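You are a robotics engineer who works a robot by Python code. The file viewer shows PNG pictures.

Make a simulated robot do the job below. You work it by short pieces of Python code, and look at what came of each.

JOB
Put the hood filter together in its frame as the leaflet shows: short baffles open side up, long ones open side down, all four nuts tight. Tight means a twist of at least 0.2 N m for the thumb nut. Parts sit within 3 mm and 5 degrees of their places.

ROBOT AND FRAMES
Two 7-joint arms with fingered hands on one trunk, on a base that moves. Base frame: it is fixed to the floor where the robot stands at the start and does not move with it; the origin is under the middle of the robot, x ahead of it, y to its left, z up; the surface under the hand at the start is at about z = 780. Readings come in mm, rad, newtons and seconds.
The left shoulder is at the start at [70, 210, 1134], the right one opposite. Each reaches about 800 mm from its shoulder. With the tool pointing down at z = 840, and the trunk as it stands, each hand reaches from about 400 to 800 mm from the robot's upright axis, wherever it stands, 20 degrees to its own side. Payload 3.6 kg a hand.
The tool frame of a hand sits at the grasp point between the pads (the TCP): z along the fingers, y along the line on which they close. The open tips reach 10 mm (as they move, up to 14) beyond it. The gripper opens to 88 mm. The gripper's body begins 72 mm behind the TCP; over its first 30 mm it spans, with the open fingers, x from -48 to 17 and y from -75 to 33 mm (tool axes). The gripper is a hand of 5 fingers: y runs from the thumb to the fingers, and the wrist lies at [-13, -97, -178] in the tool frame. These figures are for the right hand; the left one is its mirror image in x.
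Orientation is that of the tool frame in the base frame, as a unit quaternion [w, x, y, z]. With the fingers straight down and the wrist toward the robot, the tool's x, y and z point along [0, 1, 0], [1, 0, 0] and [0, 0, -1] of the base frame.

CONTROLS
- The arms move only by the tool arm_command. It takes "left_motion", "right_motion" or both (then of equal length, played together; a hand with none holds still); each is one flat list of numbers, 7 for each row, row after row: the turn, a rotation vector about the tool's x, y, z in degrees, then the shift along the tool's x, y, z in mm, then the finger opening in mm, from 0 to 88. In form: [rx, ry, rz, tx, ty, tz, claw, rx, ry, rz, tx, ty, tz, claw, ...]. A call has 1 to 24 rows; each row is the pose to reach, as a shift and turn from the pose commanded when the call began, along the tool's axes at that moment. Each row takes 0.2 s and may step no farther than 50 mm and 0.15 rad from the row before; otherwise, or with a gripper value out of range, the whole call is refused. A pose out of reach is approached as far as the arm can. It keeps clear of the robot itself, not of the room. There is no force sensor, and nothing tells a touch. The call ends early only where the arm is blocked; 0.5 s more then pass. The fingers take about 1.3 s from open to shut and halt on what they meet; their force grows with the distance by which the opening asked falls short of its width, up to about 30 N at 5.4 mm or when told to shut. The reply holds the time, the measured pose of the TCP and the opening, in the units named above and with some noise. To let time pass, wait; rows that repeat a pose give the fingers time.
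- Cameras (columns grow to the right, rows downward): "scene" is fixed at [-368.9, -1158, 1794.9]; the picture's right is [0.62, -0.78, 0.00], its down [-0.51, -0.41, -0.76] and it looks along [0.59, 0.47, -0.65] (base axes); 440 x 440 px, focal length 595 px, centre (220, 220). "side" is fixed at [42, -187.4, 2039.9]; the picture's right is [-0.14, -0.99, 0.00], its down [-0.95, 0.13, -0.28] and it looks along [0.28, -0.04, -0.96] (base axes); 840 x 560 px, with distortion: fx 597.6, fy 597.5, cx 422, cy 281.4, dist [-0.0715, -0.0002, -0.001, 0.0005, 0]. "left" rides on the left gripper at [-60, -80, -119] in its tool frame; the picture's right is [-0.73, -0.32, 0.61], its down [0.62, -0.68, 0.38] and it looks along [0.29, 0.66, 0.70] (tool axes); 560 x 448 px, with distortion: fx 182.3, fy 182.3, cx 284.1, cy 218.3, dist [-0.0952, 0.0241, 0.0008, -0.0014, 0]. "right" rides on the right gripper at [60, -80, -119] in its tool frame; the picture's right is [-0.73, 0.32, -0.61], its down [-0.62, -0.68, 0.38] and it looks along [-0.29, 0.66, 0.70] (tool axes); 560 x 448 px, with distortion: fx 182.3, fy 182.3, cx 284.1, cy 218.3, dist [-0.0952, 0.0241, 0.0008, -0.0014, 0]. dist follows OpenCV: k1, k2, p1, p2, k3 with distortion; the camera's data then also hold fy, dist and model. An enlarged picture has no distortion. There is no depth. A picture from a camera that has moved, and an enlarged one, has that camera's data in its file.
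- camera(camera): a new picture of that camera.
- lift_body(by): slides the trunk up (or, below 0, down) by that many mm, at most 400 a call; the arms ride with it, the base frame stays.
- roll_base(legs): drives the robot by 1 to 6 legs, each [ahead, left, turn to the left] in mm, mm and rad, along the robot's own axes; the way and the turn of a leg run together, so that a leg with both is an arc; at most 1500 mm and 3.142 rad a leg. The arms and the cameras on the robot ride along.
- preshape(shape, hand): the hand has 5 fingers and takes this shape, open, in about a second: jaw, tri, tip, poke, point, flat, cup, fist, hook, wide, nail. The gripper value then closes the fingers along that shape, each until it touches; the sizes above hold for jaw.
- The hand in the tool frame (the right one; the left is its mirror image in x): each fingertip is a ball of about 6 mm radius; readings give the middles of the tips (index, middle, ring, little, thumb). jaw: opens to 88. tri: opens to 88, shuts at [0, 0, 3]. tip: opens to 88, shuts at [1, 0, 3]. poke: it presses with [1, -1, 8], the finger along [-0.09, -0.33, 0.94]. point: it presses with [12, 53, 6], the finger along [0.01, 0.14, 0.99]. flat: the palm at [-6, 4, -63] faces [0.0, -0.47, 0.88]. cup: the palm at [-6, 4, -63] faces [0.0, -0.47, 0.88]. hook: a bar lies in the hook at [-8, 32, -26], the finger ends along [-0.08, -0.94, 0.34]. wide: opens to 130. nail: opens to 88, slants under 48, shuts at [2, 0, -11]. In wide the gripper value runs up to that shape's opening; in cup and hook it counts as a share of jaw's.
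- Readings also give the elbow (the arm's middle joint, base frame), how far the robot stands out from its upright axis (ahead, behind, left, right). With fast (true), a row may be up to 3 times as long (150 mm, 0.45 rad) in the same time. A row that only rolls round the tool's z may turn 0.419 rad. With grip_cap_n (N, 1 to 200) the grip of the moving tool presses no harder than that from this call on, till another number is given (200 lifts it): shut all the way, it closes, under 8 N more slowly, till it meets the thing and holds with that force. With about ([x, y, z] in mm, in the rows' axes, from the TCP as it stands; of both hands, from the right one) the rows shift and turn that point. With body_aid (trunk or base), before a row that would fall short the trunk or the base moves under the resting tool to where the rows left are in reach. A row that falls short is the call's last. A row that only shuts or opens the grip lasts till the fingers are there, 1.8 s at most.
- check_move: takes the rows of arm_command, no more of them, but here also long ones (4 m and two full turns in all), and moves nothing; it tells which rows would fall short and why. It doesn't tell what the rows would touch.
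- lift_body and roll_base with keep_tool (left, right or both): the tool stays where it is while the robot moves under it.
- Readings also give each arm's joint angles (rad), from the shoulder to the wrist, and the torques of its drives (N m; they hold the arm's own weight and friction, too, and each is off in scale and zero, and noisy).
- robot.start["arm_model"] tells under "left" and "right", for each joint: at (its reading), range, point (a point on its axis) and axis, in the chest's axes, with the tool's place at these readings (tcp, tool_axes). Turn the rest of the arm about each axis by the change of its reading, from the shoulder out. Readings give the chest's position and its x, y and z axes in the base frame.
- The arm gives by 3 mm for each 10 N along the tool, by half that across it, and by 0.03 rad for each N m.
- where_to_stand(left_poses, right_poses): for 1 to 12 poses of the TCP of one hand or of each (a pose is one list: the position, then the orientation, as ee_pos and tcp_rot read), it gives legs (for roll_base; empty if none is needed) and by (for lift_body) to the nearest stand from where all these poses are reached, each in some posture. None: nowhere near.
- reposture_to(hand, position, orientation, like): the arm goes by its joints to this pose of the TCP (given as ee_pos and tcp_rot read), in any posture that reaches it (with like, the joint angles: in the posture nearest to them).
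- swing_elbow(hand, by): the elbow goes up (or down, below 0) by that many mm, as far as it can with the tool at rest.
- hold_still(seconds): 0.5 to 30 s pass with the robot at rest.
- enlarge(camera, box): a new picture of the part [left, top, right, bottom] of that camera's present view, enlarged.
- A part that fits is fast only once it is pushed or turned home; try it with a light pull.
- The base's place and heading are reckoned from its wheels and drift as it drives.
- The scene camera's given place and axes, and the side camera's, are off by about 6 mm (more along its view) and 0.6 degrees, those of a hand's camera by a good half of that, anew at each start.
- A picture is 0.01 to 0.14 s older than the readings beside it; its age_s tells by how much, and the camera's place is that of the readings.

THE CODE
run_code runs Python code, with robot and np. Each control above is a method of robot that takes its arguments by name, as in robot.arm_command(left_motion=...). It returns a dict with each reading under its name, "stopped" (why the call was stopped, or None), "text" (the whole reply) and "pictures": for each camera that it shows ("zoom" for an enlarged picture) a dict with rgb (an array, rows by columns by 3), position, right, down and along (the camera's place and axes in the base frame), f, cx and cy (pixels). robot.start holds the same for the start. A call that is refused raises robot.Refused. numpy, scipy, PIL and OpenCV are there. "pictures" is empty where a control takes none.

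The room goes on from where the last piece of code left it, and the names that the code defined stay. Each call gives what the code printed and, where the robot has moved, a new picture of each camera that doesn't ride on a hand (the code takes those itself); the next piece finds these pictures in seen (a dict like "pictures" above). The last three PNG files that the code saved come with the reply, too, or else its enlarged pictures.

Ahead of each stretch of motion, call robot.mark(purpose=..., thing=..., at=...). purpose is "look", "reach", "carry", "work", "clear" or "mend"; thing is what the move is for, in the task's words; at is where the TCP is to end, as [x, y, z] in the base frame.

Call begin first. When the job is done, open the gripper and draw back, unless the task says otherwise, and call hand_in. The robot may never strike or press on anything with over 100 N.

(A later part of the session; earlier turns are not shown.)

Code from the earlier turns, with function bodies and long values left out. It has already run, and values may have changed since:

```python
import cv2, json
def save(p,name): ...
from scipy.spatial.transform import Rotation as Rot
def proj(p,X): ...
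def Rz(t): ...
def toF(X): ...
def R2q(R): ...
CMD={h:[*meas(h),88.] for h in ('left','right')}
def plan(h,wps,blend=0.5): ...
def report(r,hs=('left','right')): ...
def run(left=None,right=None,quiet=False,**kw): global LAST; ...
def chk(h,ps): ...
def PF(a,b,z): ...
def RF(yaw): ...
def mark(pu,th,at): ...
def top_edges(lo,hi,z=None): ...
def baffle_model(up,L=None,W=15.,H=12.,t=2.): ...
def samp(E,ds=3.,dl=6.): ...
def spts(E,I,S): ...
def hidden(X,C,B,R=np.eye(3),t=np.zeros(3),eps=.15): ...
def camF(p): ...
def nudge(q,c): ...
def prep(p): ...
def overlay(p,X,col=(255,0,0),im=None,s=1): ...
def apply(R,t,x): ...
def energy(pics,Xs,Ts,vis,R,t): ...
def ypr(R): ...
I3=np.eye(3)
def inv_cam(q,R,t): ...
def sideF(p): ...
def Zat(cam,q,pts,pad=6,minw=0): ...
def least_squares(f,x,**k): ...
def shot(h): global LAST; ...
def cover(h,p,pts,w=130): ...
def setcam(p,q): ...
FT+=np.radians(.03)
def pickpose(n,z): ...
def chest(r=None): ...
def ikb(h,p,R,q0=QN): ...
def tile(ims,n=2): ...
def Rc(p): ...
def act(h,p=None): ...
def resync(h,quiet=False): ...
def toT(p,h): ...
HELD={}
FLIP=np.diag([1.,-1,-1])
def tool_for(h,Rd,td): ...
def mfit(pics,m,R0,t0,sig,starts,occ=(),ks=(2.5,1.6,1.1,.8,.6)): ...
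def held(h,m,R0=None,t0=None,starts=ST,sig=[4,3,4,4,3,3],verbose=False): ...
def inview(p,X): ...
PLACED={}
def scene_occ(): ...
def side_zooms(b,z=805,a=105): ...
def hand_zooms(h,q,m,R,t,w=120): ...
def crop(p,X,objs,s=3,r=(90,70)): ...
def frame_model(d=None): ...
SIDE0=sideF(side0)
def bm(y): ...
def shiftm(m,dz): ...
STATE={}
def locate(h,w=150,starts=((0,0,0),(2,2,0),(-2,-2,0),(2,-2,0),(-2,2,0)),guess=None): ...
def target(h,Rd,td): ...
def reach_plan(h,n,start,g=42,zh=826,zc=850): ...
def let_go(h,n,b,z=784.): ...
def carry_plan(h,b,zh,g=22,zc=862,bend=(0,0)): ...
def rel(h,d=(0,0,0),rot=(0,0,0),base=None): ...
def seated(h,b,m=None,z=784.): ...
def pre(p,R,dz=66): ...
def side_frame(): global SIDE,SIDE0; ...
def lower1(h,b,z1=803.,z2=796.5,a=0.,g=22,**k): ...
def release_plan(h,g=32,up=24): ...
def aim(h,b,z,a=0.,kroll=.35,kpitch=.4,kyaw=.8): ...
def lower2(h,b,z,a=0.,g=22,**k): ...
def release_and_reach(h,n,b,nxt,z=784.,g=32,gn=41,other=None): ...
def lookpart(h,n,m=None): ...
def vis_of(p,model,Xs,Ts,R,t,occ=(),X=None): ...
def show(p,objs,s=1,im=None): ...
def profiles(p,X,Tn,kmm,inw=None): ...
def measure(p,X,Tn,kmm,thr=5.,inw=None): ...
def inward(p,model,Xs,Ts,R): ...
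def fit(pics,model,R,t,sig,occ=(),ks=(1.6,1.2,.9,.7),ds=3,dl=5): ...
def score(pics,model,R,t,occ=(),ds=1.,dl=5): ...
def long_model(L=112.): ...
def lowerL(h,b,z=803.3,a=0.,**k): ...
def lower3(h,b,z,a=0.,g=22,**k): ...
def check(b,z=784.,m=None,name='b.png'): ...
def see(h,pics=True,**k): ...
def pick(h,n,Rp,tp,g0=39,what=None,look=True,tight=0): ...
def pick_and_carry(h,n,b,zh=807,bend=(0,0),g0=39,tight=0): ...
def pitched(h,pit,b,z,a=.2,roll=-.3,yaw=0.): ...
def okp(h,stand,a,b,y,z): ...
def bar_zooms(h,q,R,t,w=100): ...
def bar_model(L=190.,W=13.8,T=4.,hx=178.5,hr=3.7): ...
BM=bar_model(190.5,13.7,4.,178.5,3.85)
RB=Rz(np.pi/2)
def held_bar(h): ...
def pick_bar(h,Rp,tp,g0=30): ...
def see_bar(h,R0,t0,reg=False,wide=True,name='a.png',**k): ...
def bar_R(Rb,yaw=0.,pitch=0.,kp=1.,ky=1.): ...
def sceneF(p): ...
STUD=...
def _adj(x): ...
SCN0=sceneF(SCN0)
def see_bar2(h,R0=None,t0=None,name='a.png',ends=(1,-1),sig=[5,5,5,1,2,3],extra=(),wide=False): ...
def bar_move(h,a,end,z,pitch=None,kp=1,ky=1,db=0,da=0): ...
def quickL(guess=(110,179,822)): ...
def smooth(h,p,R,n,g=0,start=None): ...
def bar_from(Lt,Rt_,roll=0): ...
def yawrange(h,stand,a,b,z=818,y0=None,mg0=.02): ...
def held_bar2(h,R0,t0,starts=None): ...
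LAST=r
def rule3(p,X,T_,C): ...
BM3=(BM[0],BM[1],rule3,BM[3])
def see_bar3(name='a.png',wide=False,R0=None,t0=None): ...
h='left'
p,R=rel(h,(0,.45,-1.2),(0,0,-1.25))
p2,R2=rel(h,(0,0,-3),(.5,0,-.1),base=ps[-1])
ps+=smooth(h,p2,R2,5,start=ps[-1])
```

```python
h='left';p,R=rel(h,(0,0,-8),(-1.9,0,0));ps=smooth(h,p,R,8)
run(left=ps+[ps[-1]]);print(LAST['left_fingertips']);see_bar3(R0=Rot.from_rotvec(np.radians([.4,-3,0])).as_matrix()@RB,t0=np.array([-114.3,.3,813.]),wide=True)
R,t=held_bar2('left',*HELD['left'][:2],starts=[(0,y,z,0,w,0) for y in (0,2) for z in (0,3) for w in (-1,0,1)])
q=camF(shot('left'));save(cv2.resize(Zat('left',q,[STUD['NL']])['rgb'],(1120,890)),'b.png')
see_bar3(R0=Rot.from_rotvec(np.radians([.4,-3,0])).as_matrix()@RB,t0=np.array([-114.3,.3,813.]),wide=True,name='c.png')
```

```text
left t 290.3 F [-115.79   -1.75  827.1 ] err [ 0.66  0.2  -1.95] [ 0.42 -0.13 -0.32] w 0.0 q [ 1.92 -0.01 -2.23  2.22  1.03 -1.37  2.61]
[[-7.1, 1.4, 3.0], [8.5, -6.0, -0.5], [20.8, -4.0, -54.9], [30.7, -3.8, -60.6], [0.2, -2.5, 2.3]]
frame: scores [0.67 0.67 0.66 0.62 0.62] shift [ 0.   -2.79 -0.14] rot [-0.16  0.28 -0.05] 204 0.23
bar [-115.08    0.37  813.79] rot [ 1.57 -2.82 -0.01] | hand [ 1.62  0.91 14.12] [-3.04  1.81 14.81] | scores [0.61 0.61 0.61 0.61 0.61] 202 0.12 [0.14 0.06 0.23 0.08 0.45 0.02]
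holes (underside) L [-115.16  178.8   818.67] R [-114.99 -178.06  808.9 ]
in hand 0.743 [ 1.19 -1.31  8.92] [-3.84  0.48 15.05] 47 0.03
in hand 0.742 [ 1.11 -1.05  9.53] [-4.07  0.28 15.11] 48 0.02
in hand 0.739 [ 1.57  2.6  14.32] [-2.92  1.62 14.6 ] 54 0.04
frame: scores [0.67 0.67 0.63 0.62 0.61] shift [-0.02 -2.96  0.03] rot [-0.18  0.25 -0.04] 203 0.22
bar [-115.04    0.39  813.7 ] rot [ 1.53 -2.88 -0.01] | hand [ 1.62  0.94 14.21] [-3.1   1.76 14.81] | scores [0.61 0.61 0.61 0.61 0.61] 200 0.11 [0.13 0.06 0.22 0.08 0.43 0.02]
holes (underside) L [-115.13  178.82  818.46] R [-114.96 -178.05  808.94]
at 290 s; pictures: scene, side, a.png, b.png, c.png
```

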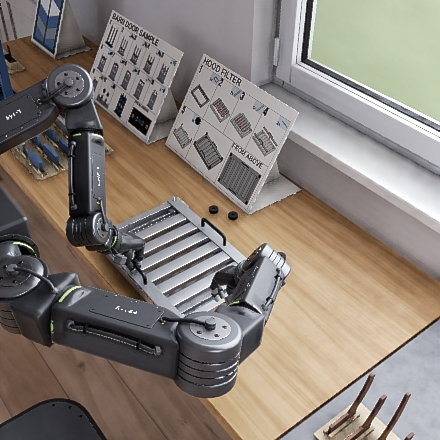

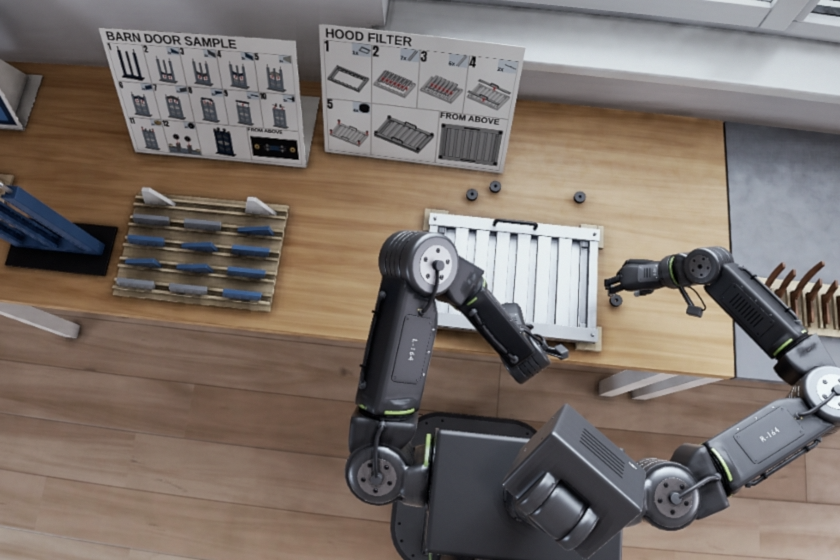

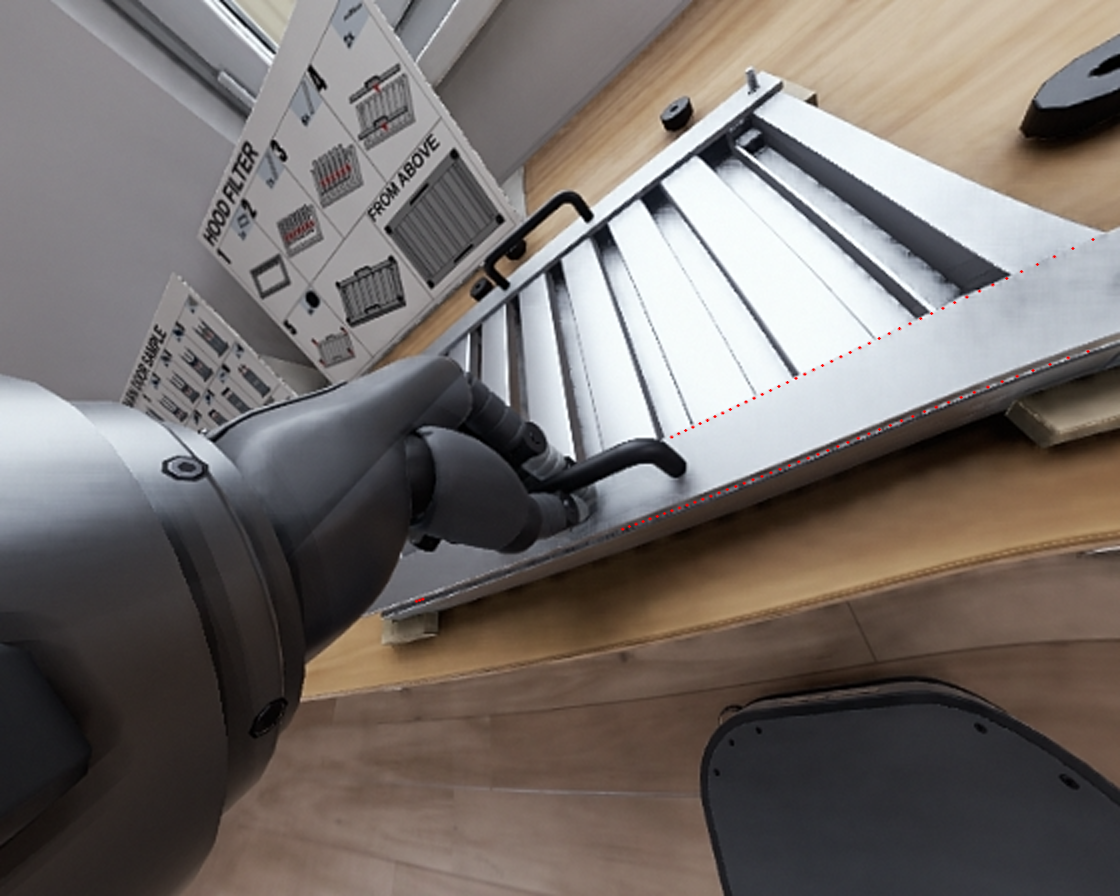

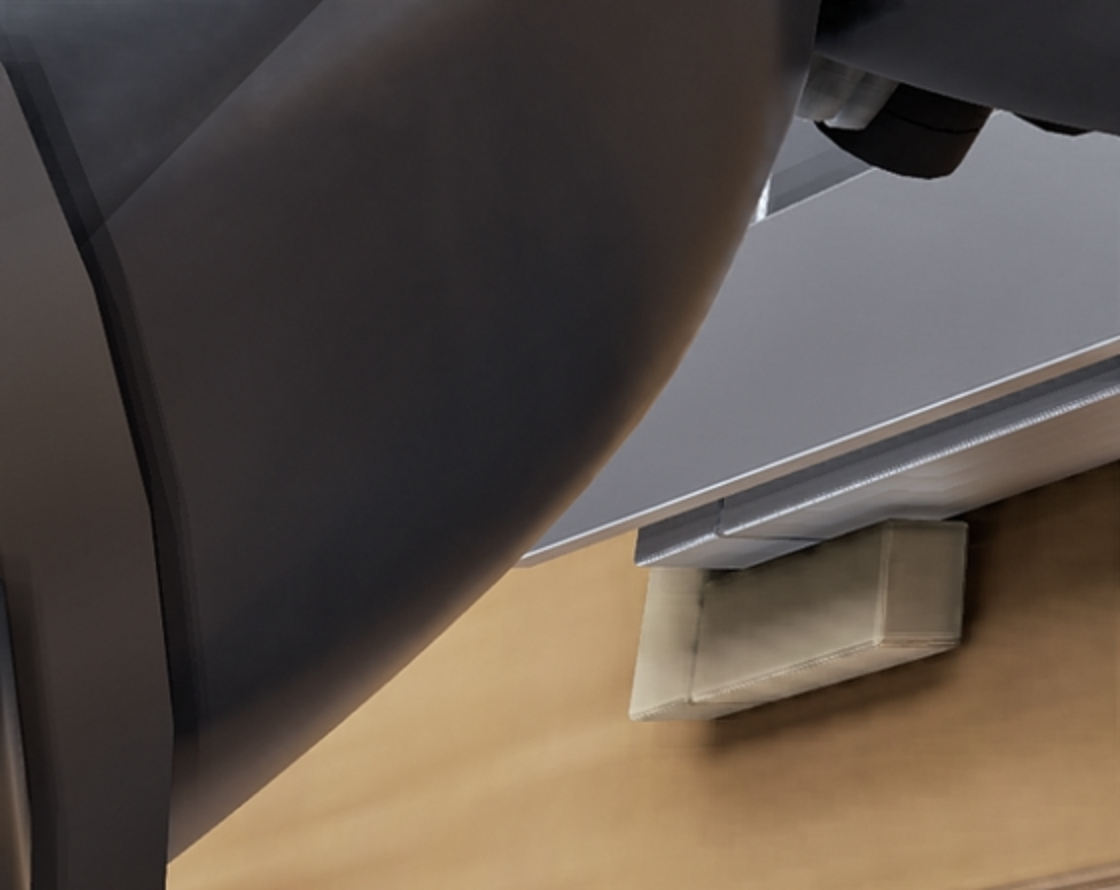

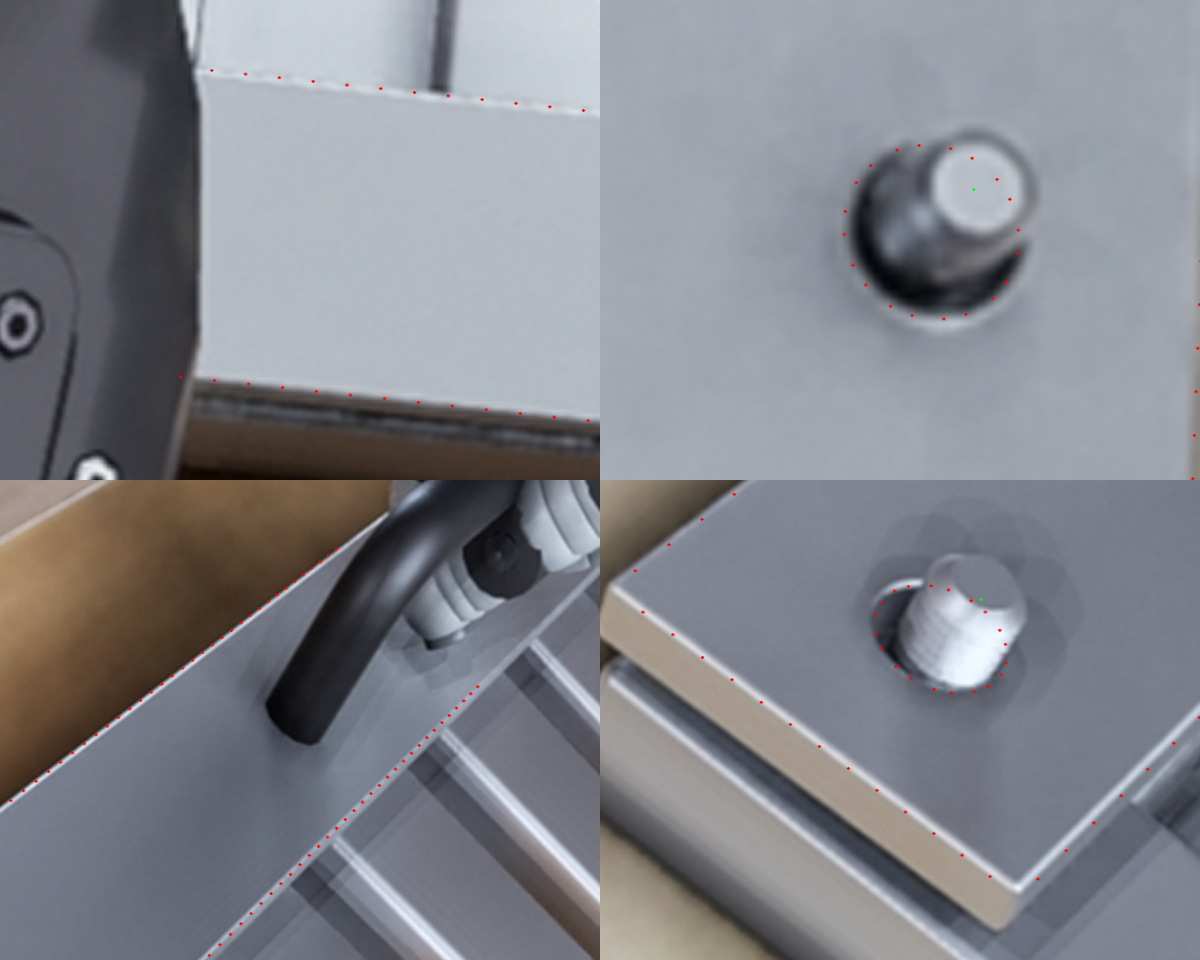

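```python
h='left';p,R=rel(h,(.45,-.2,-5),(-.8,0,-.1));ps=smooth(h,p,R,6)
run(left=ps+[ps[-1]]);print(LAST['left_fingertips']);see_bar3(R0=Rot.from_rotvec(np.radians([.8,-3,0])).as_matrix()@RB,t0=np.array([-114.5,.3,809.]),wide=True)
q=camF(shot('left'));save(cv2.resize(Zat('left',q,[STUD['NL']])['rgb'],(1120,890)),'b.png')
```

```text
left t 292.0 F [-114.88   -2.97  821.7 ] err [ 0.87 -0.9  -2.35] [ 0.55 -0.33 -0.06] w 0.0 q [ 1.9  -0.01 -2.24  2.21  1.01 -1.36  2.62]
[[-6.5, -0.4, 3.1], [8.5, -6.0, -0.5], [20.8, -4.0, -54.9], [30.7, -3.8, -60.6], [0.2, -2.5, 2.3]]
frame: scores [0.7  0.65 0.65 0.62 0.62] shift [-2.61 -6.9   3.35] rot [-0.77  0.15  0.23] 313 0.08
bar [-112.83   -1.51  803.5 ] rot [ 1.73 -1.33 -0.24] | hand [ 0.89  2.09 19.47] [-1.58  2.76 14.99] | scores [0.49 0.48 0.46 0.46 0.45] 179 0.16 [0.25 0.06 0.37 0.13 0.81 0.05]
holes (underside) L [-112.15  176.9   808.9 ] R [-113.5  -179.93  798.1 ]
at 292 s; pictures: scene, side, a.png, b.png
```

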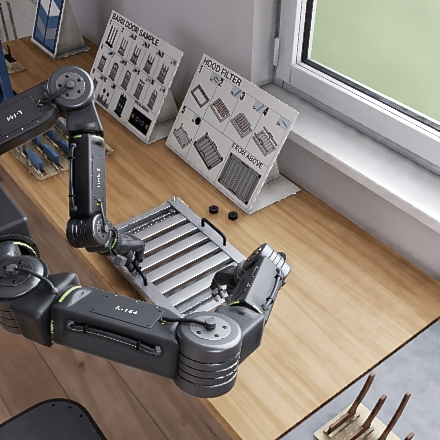

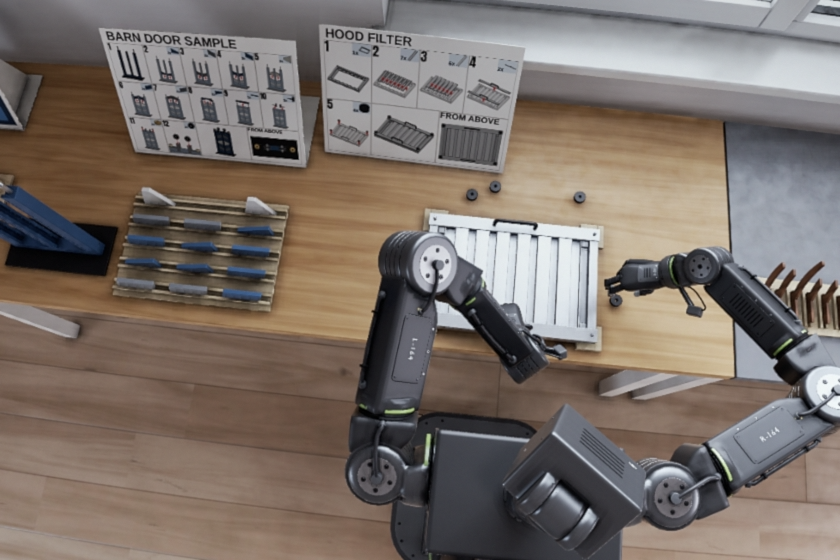

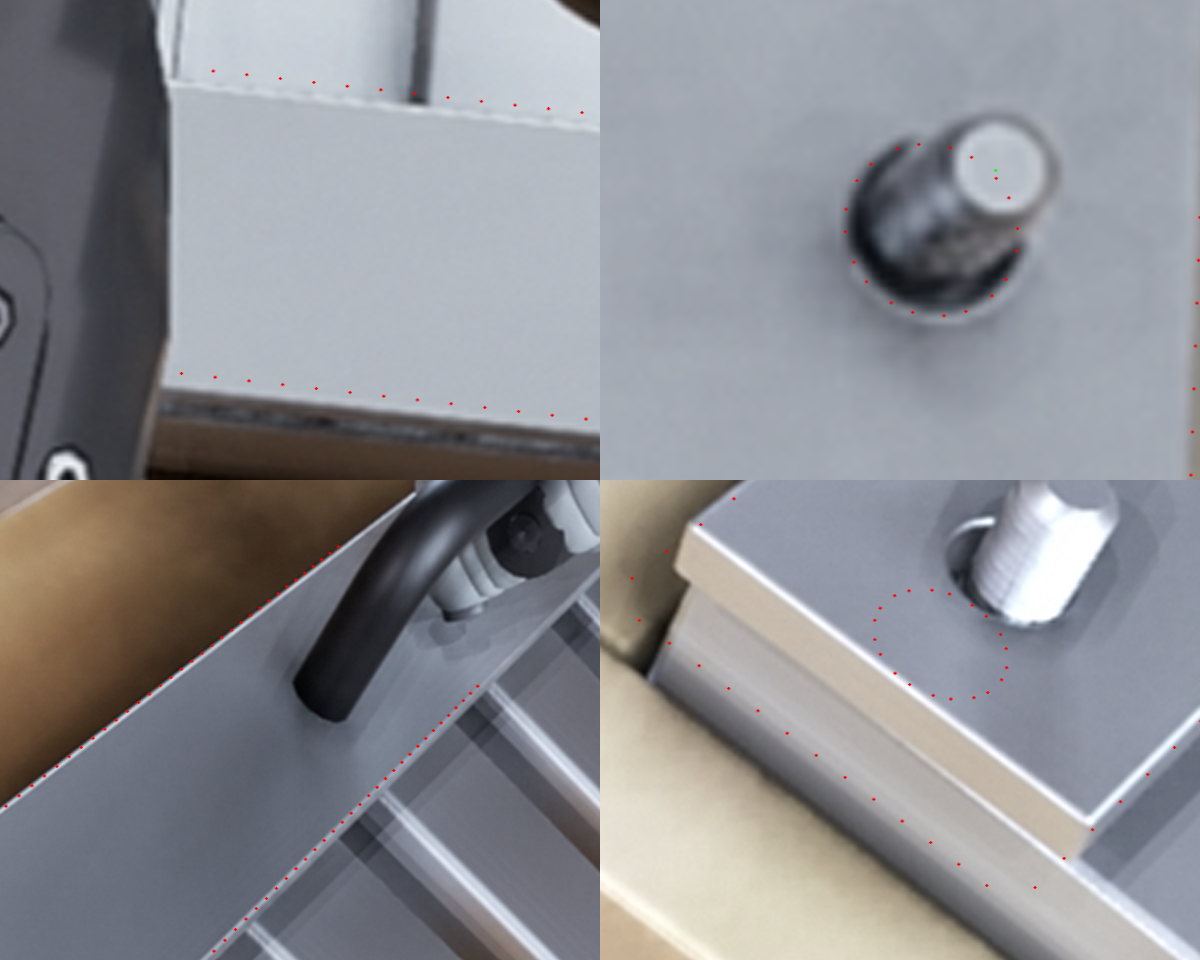

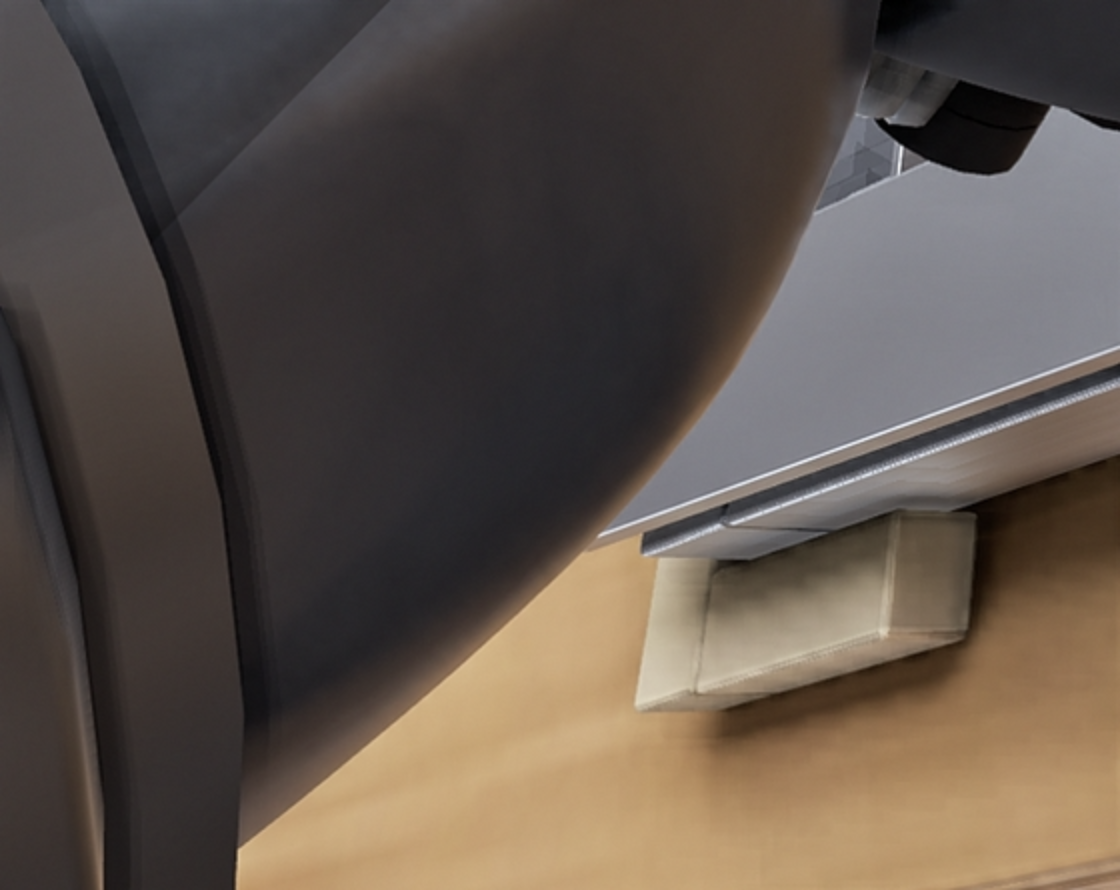

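```python
h='left';p,R=rel(h,(0,0,-4.6),(-.4,0,0));ps=smooth(h,p,R,4)
run(left=ps);print(LAST['left_fingertips'],LAST['left_joint torques'])
keep=list(CMD[h]);CMD[h]=[p,R,34]
pn=PF(187,100,845);Rn=RF(-20)
ps=plan(h,[(p+[0,0,25],R,34,12),(p+[0,0,62],R,34,25),(PF(20,60,905),RF(0),38,42),(pn+[0,0,40],Rn,42,42),(pn,Rn,42,20)],blend=.6);r=chk(h,ps);CMD[h]=keep
assert 'every row' in r['text']
mark('clear','handle bar',p+[0,0,62]);run(left=[(p,R,34)],quiet=True);del HELD[h];PLACED['bar2']=(BM,RB,np.array([-114.3,0,802.6]))
mark('reach','thumb nut',PF(189,100,792));run(left=ps);resync(h)
sz=[sideF(Zat('side',SIDE0,[[-114,s*120,805]])) for s in (1,-1)]
o=mfit(sz,BM,RB,np.array([-114.3,0,802.6]),[3,3,.02,.02,.02,1],[(0,0,0,0,0,0)]);sc,R,t,inf=o[0];print(sc,t,ypr(R))
save(tile([show(z,[(BM,R,t)]) for z in sz]),'a.png')
```

```text
left t 293.3 F [-114.61   -4.04  818.2 ] err [ 0.87 -2.   -1.25] [ 0.29 -0.11 -0.22] w 0.0 q [ 1.89 -0.   -2.25  2.21  0.99 -1.36  2.64]
[[-8.2, 0.4, 3.0], [8.3, -6.1, 0.1], [20.8, -4.0, -54.9], [30.7, -3.8, -60.6], [0.2, -2.5, 2.3]] [11.73, 1.65, 4.41, 0.8, 0.22, -0.23, -0.12]
left 14 every row is in reach
left fingertips at the last pose, as now bent (base frame): [[590.0, -383.0, 841.0], [593.0, -366.0, 844.0], [602.0, -356.0, 899.0], [608.0, -348.0, 904.0], [591.0, -374.0, 842.0]]
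left t 299.3 F [187.7   99.15 843.8 ] err [ 0.47 -0.99 -1.2 ] [ 0.42 -0.3  -0.1 ] w 41.2 q [ 1.69  0.38 -2.13  1.2   1.46 -0.58  0.66]
left actual F [188.28  98.72 844.04] off [ 1.28 -1.28 -0.96] [0.44 0.05 0.05]
0.6836214638430322 [-114.67   -0.32  802.6 ] [89.99 -0.   -0.  ]
at 299 s; pictures: scene, side, a.png
```

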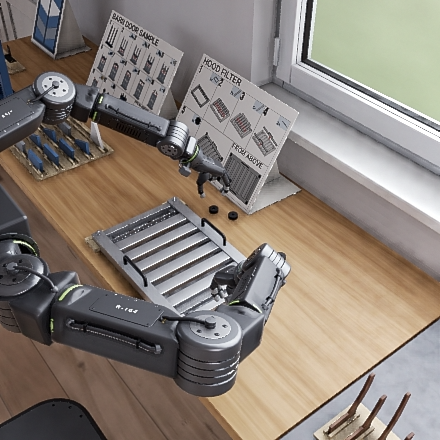

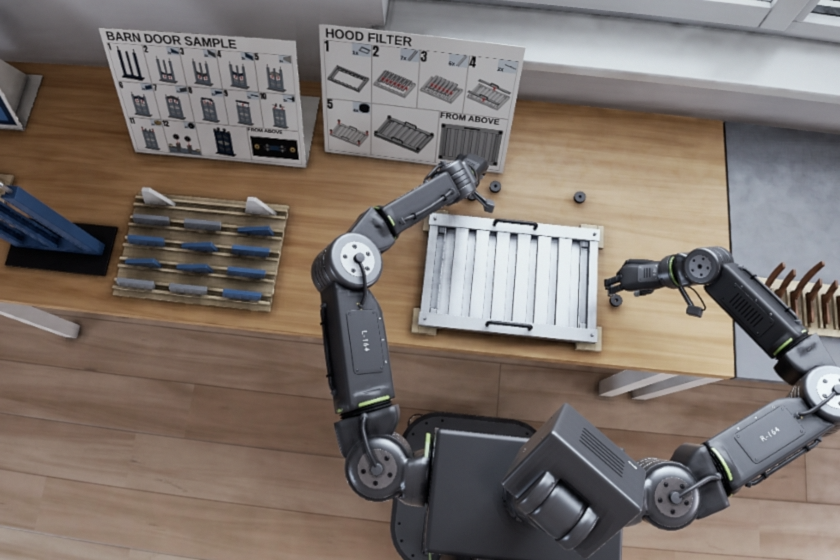

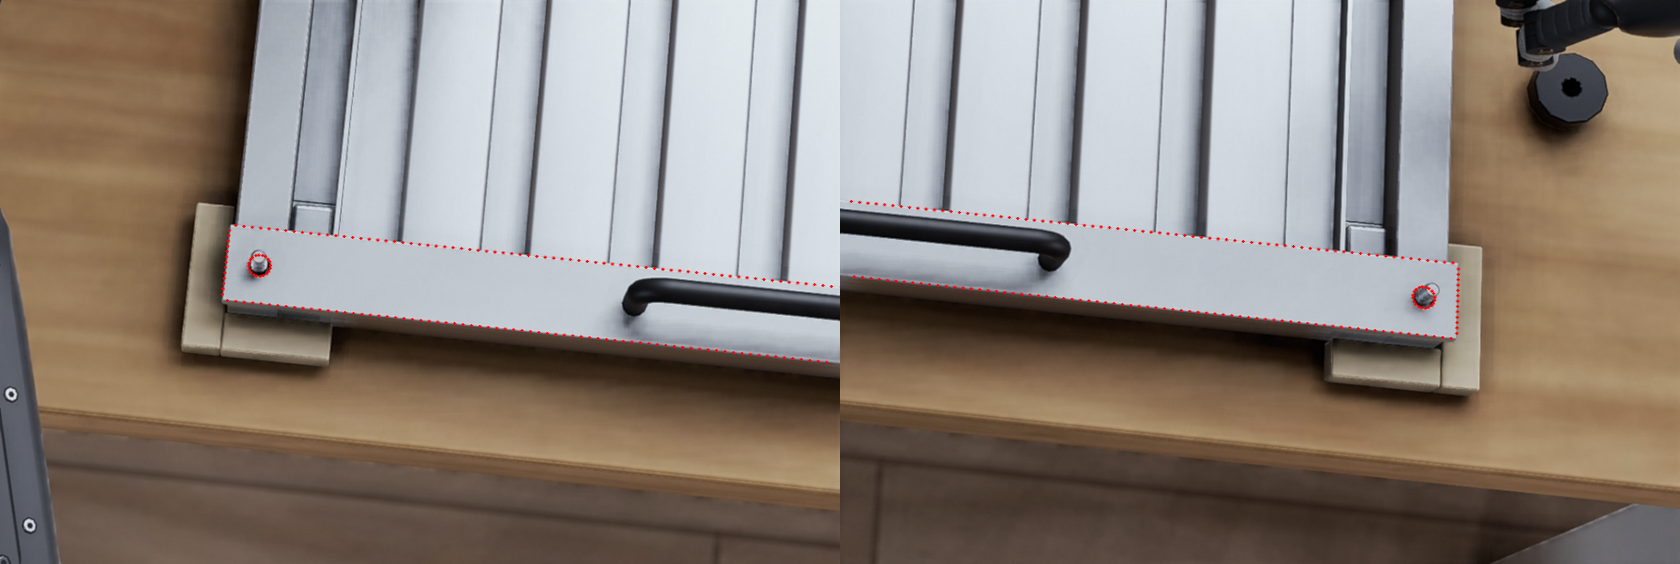

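```python
resync('right')
qR=camF(shot('right'));qL=camF(shot('left'))
zR=setcam(Zat('right',qR,[[-28,-233,787]]),qR);zL=setcam(Zat('left',qL,[[189,100,787]]),qL)
save(tile([cv2.resize(z['rgb'],None,fx=1.5,fy=1.5,interpolation=cv2.INTER_CUBIC) for z in (zR,zL)]),'a.png')
zs3=sideF(Zat('side',SIDE0,[[209,-146,787]]));zs4=sideF(Zat('side',SIDE0,[[-28,-233,787]]))
def patch(z,X,r=50,k=6):
    u,v=proj(z,np.array(X,float))[0].astype(int);return cv2.resize(z['rgb'][v-r:v+r,u-r:u+r],None,fx=k,fy=k,interpolation=cv2.INTER_CUBIC),(u-r,v-r)
zc3=sceneF(Zat('scene',SCN0,[[214,48,787]]))
save(tile([patch(zs3,[209,-146,787])[0],patch(zs4,[-28,-233,787])[0],patch(zc3,[214,48,787])[0]],3),'b.png')
zS=setcam(Zat('right',qR,[STUD['NR']-[0,0,6]]),qR);save(cv2.resize(zS['rgb'],None,fx=2,fy=2,interpolation=cv2.INTER_CUBIC),'c.png')
```

```text
right actual F [ -25.13 -233.34  852.04] off [ 0.02  0.08 -0.29] [-0.   -0.01 -0.01]
at 299 s; pictures: a.png, b.png, c.png
```

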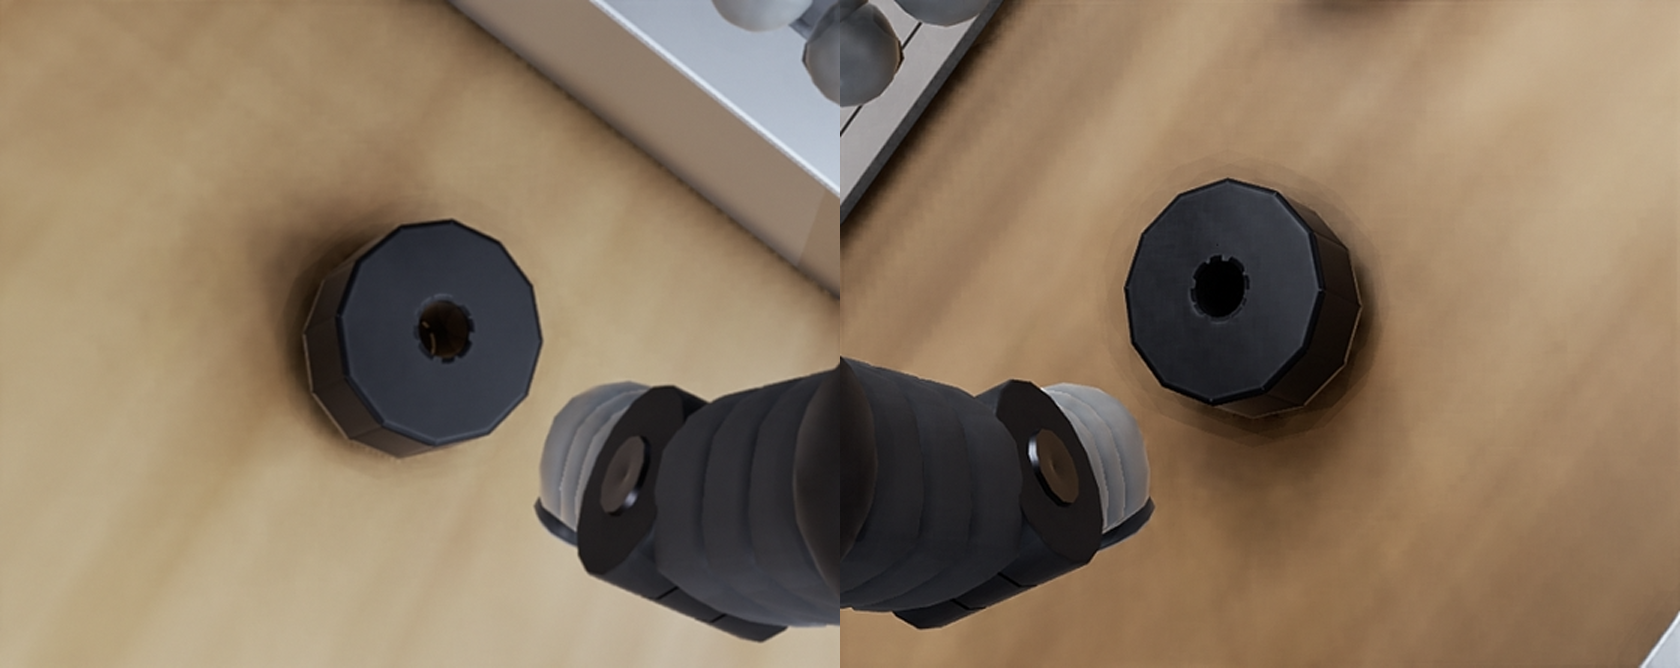

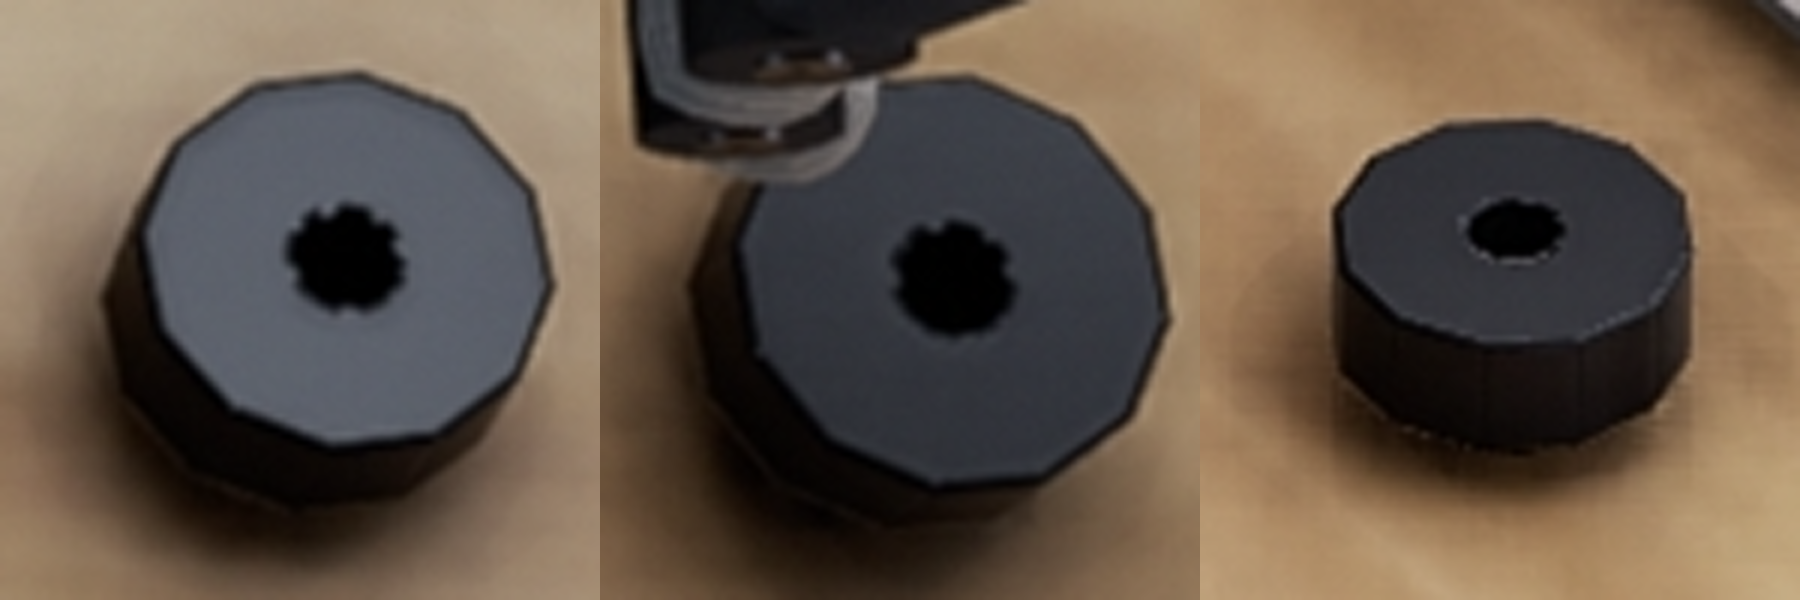

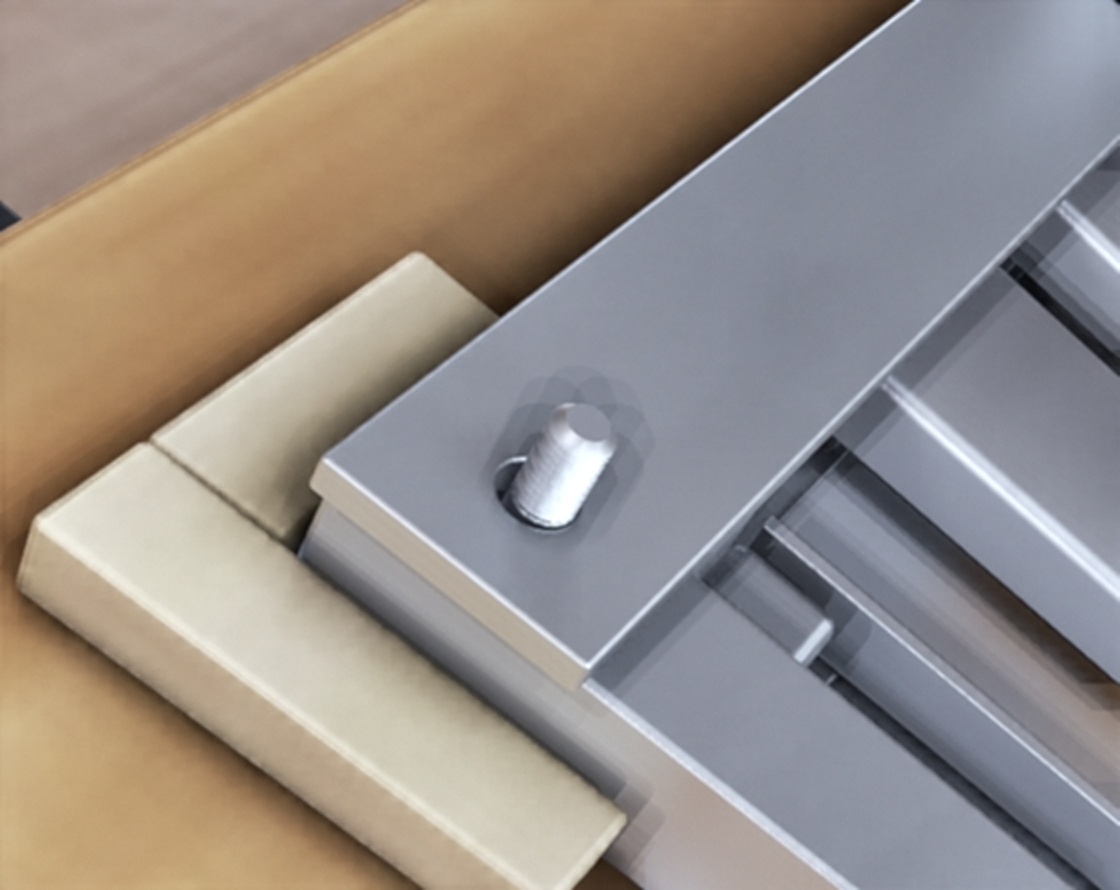

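```python
def nut_model(Rv=14.,H=12.):
    an=np.arange(13)*np.pi/6;V=np.stack([Rv*np.cos(an),Rv*np.sin(an),0*an],1);E=[]
    for i in range(12): E+=[(V[i]+[0,0,H-.2],V[i+1]+[0,0,H-.2]),(V[i]+[0,0,.2],V[i+1]+[0,0,.2])]
    B=np.array([((-1,-1,H/2-1),(1,1,H/2+1))],float)
    def rule(p,X,T,C):
        n=np.stack([T[:,1],-T[:,0],0*T[:,0]],1);front=((C-X)*n).sum(1)>0;top=X[:,2]>H/2
        ok=(top&~front)|(~top&front)
        if 'mask' in p: ok&=p['mask'](X)
        return ok
    def pol(p,X,T): return np.stack([T[:,1],-T[:,0],0*T[:,0]],1)
    return B,np.array(E,float),rule,pol
def fit_nut(pics,m,t0,sig=[3,3,2,.05,.05,20],sts=((0,0),(2,0),(-2,0),(0,2),(0,-2))):
    return mfit(pics,m,I3,np.array(t0,float),sig,[(a,b,0,0,0,y) for a,b in sts for y in (0,10,20)],ks=(2.5,1.5,1.,.7,.5))
zs2=sideF(Zat('side',SIDE0,[[214,48,787]]))
for Rv in (13.5,14,14.5):
    for H in (11,12,13):
        m=nut_model(Rv,H);o=fit_nut([zs2,zc3],m,[214.5,48,781],sts=((0,0),));sc,R,t,inf=o[0];o2=fit_nut([zR],m,[-28,-233,781],sts=((0,0),));print(Rv,H,'%.3f'%sc,t,inf['med'],'| hand %.3f'%o2[0][0],o2[0][2],o2[0][3]['med'])
```

```text
13.5 11 0.721 [214.74  48.42 782.91] 0.17 | hand 0.750 [ -27.62 -234.39  780.79] 0.08
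13.5 12 0.619 [214.82  48.5  781.78] 0.14 | hand 0.721 [ -27.44 -234.11  779.54] 0.17
13.5 13 0.634 [214.81  48.48 780.78] 0.18 | hand 0.543 [ -28.08 -235.05  780.37] 0.12
14 11 0.574 [214.69  48.41 782.29] 0.14 | hand 0.550 [ -27.63 -234.16  779.73] 0.16
14 12 0.606 [214.45  48.29 781.36] 0.12 | hand 0.596 [ -28.02 -234.7   780.25] 0.1
14 13 0.669 [214.54  48.36 780.13] 0.15 | hand 0.651 [ -27.87 -234.52  778.23] 0.06
14.5 11 0.574 [214.23  48.   782.01] 0.21 | hand 0.515 [ -28.18 -234.7   780.  ] 0.12
14.5 12 0.625 [214.46  48.47 780.53] 0.19 | hand 0.497 [ -28.43 -235.05  780.02] 0.1
14.5 13 0.644 [214.33  48.76 779.71] 0.12 | hand 0.366 [ -29.28 -234.74  780.48] 0.12
at 299 s; pictures: 1728_zoom.png
```

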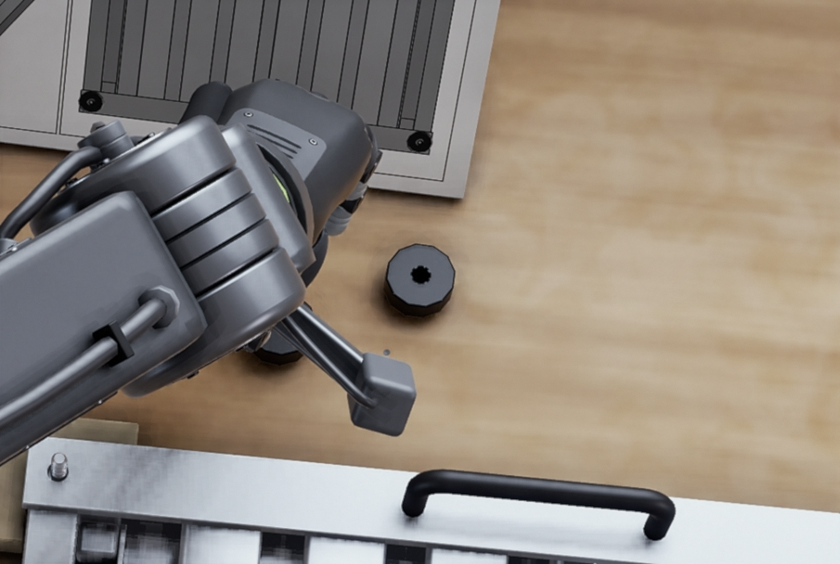

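```python
for Rv in (13.2,13.45,13.7):
    for H in (10,10.5,11,11.5):
        m=nut_model(Rv,H);o=fit_nut([zs2,zc3],m,[214.7,48.4,782],sts=((0,0),));sc,R,t,inf=o[0];o2=fit_nut([zR],m,[-27.7,-234.4,781],sts=((0,0),));o3=fit_nut([zL],m,[189,100,781],sts=((0,0),(2,0),(0,2),(0,-2)));print(Rv,H,'%.3f'%sc,t,inf['med'],'| R %.3f'%o2[0][0],o2[0][2],o2[0][3]['med'],'| L %.3f'%o3[0][0],o3[0][2],o3[0][3]['med'])
```

```text
13.2 10 0.676 [215.05  48.38 783.81] 0.18 | R 0.750 [ -29.18 -236.53  786.44] 0.05 | L 0.525 [192.46  97.45 782.26] 0.12
13.2 10.5 0.729 [214.82  48.23 783.59] 0.14 | R 0.750 [ -28.68 -235.93  784.66] 0.06 | L 0.638 [192.29  97.52 782.16] 0.05
13.2 11 0.733 [214.87  48.38 783.04] 0.19 | R 0.728 [ -28.2  -235.36  782.94] 0.06 | L 0.684 [192.39  97.63 781.69] 0.06
13.2 11.5 0.712 [214.79  48.36 782.66] 0.18 | R 0.718 [ -27.9  -234.98  781.74] 0.07 | L 0.738 [192.42  97.72 781.28] 0.07
13.45 10 0.741 [214.76  48.33 783.8 ] 0.11 | R 0.749 [ -28.23 -235.24  783.39] 0.05 | L 0.681 [192.48  97.75 782.09] 0.06
13.45 10.5 0.741 [214.74  48.36 783.35] 0.11 | R 0.752 [ -27.91 -234.84  782.1 ] 0.05 | L 0.769 [192.51  97.85 781.67] 0.04
13.45 11 0.725 [214.74  48.34 782.98] 0.16 | R 0.751 [ -27.73 -234.57  781.18] 0.07 | L 0.796 [192.62  97.95 781.14] 0.05
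13.45 11.5 0.681 [214.79  48.43 782.44] 0.17 | R 0.750 [ -27.61 -234.38  780.47] 0.14 | L 0.797 [192.59  98.01 780.79] 0.1
13.7 10 0.732 [214.71  48.37 783.62] 0.07 | R 0.743 [ -27.74 -234.58  781.78] 0.05 | L 0.796 [192.68  98.07 781.58] 0.03
13.7 10.5 0.689 [214.73  48.38 783.16] 0.1 | R 0.743 [ -27.44 -234.09  780.39] 0.05 | L 0.797 [192.74  98.16 781.08] 0.03
13.7 11 0.637 [214.75  48.37 782.64] 0.1 | R 0.740 [ -27.42 -234.08  780.05] 0.11 | L 0.758 [192.72  98.21 780.72] 0.08
13.7 11.5 0.604 [214.73  48.38 782.1 ] 0.1 | R 0.621 [ -27.56 -234.33  780.31] 0.12 | L 0.515 [192.42  98.15 780.79] 0.1
at 299 s; pictures: none, as the robot has not moved
```

```python
NM=nut_model(13.55,10.4)
def try_range(h,a,b,z,y0,ys):
    ps=[(PF(a,b,z),RF(y),36) for y in ys]
    p0,R0,_=CMD[h];o=[];
    # long rows: rotation vectors are taken about the tool's z so they may exceed a half turn
    for (p,R,g),y in zip(ps,ys):
        o+=[0,0,-(y-y0),*(R0.T@(p-p0)),g]
    r=robot.check_move(**{h+'_motion':[float(x) for x in o]});print(r['text'][:420]);return r
def yaw_of(R): y=(Rz(FT).T@R)[:,1];return np.degrees(np.arctan2(y[1],y[0]))
y0=yaw_of(CMD['right'][1]);print(y0)
try_range('right',-114.3,-178.5,825,y0,list(range(90,271,10)))
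try_range('right',-114.3,-178.5,825,y0,list(range(90,-60,-10)))
try_range('right',-28,-234,792,y0,list(range(90,271,10)));
```

```text
89.86539823078392
right hand would fall short: row 19 (row 19: joint 6, 7 at its end (1 is at the shoulder); short by 2.0 mm and 0.087 rad; another posture of the arm reaches the last pose; with body_aid the robot looks for a place from which the rows are in reach)
right fingertips at the last pose, as now bent (base frame): [[233.0, -602.0, 821.0], [220.0, -599.0, 822.0], [214.0, -564.0, 871.0], [204.0, -561.0, 877.0], [239.0, -549.0
right hand would fall short: row 9, 10, 11, 12 (row 9: joint 4 at its end (1 is at the shoulder); short by 2.0 mm and 0.105 rad; another posture of the arm reaches the last pose; with body_aid the robot looks for a place from which the rows are in reach)
right fingertips at the last pose, as now bent (base frame): [[251.0, -595.0, 821.0], [238.0, -601.0, 822.0], [211.0, -579.0, 871.0], [202.0, -583.0, 877.0], [221.0,
right hand would fall short: row 14, 15, 16, 17, 18, 19 (row 14: joint 3, 6, 7 at its end (1 is at the shoulder); short by 1.0 mm and 0.087 rad; another posture of the arm reaches the last pose; with body_aid the robot looks for a place from which the rows are in reach)
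right fingertips at the last pose, as now bent (base frame): [[304.0, -676.0, 788.0], [291.0, -673.0, 789.0], [284.0, -639.0, 838.0], [275.0, -635.0,
at 299 s; pictures: scene, side
```

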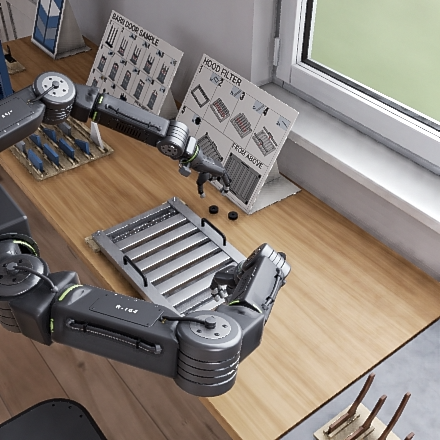

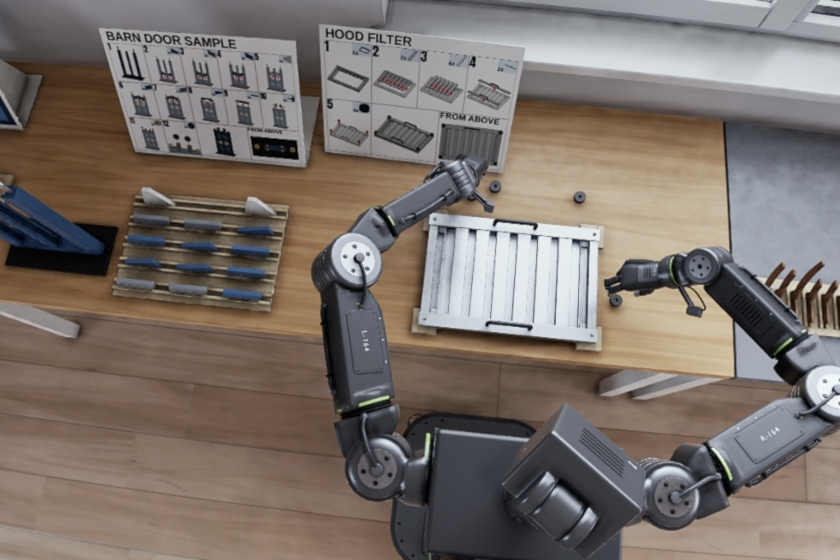

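```python
o=fit_nut([zR],NM,[-27.7,-234.5,781],sts=((0,0),));sc,R,t,inf=o[0];ny=ypr(R)[0];print(sc,t,ny)
def flat_yaw(ny,want):
    y=ny+15;return y+30*np.round((want-y)/30)
h='right';yw=flat_yaw(ny,180);print(yw)
p=PF(t[0],t[1],812);R=RF(yw);mark('reach','thumb nut',PF(t[0],t[1],791))
ps=plan(h,[(p+[0,0,18],RF(yw-25),40,20),(p,R,38,12)],blend=.6);r=chk(h,ps);assert 'every row' in r['text']
run(right=ps);resync(h)
def look_nut(h,t0,name='a.png'):
    q=camF(shot(h));z=setcam(Zat(h,q,[np.array(t0)+[0,0,5]]),q);o=fit_nut([z],NM,t0);sc,R,t,inf=o[0]
    print('nut',t,'yaw %.1f'%ypr(R)[0],'scores',np.array([k[0] for k in o[:5]]),inf['n'],inf['med'],inf['sd'][:3])
    if name: save(show(z,[(NM,R,t)],s=2),name)
    return R,t
Rn,tn=look_nut(h,t)
```

```text
0.7472056706746419 [ -27.74 -234.55  781.52] 25.32950405589868
190.32950405589867
right 13 right hand would fall short: row 13 (row 13: joint 3, 6 at its end (1 is at the shoulder); short by 5.0 mm and 0.14 rad; the last pose is in reach with the trunk moved by 50.0 mm; with body_aid the robot looks for a place from which the rows are in reach)
right fingertips at the last pose, as now bent (base frame): [[277.0, -655.0, 808.0], [278.0, -641.0, 809.0], [311.0, -629.0, 858.0], [312.0, -619.0, 864.0], [331.0, -651.0, 810.0]]
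Traceback (most recent call last):
  File "code155", line 6, in <module>
    ps=plan(h,[(p+[0,0,18],RF(yw-25),40,20),(p,R,38,12)],blend=.6);r=chk(h,ps);assert 'every row' in r['text']
                                                                                      ^^^^^^^^^^^^^^^^^^^^^^^^
AssertionError
at 299 s; pictures: scene, side
```

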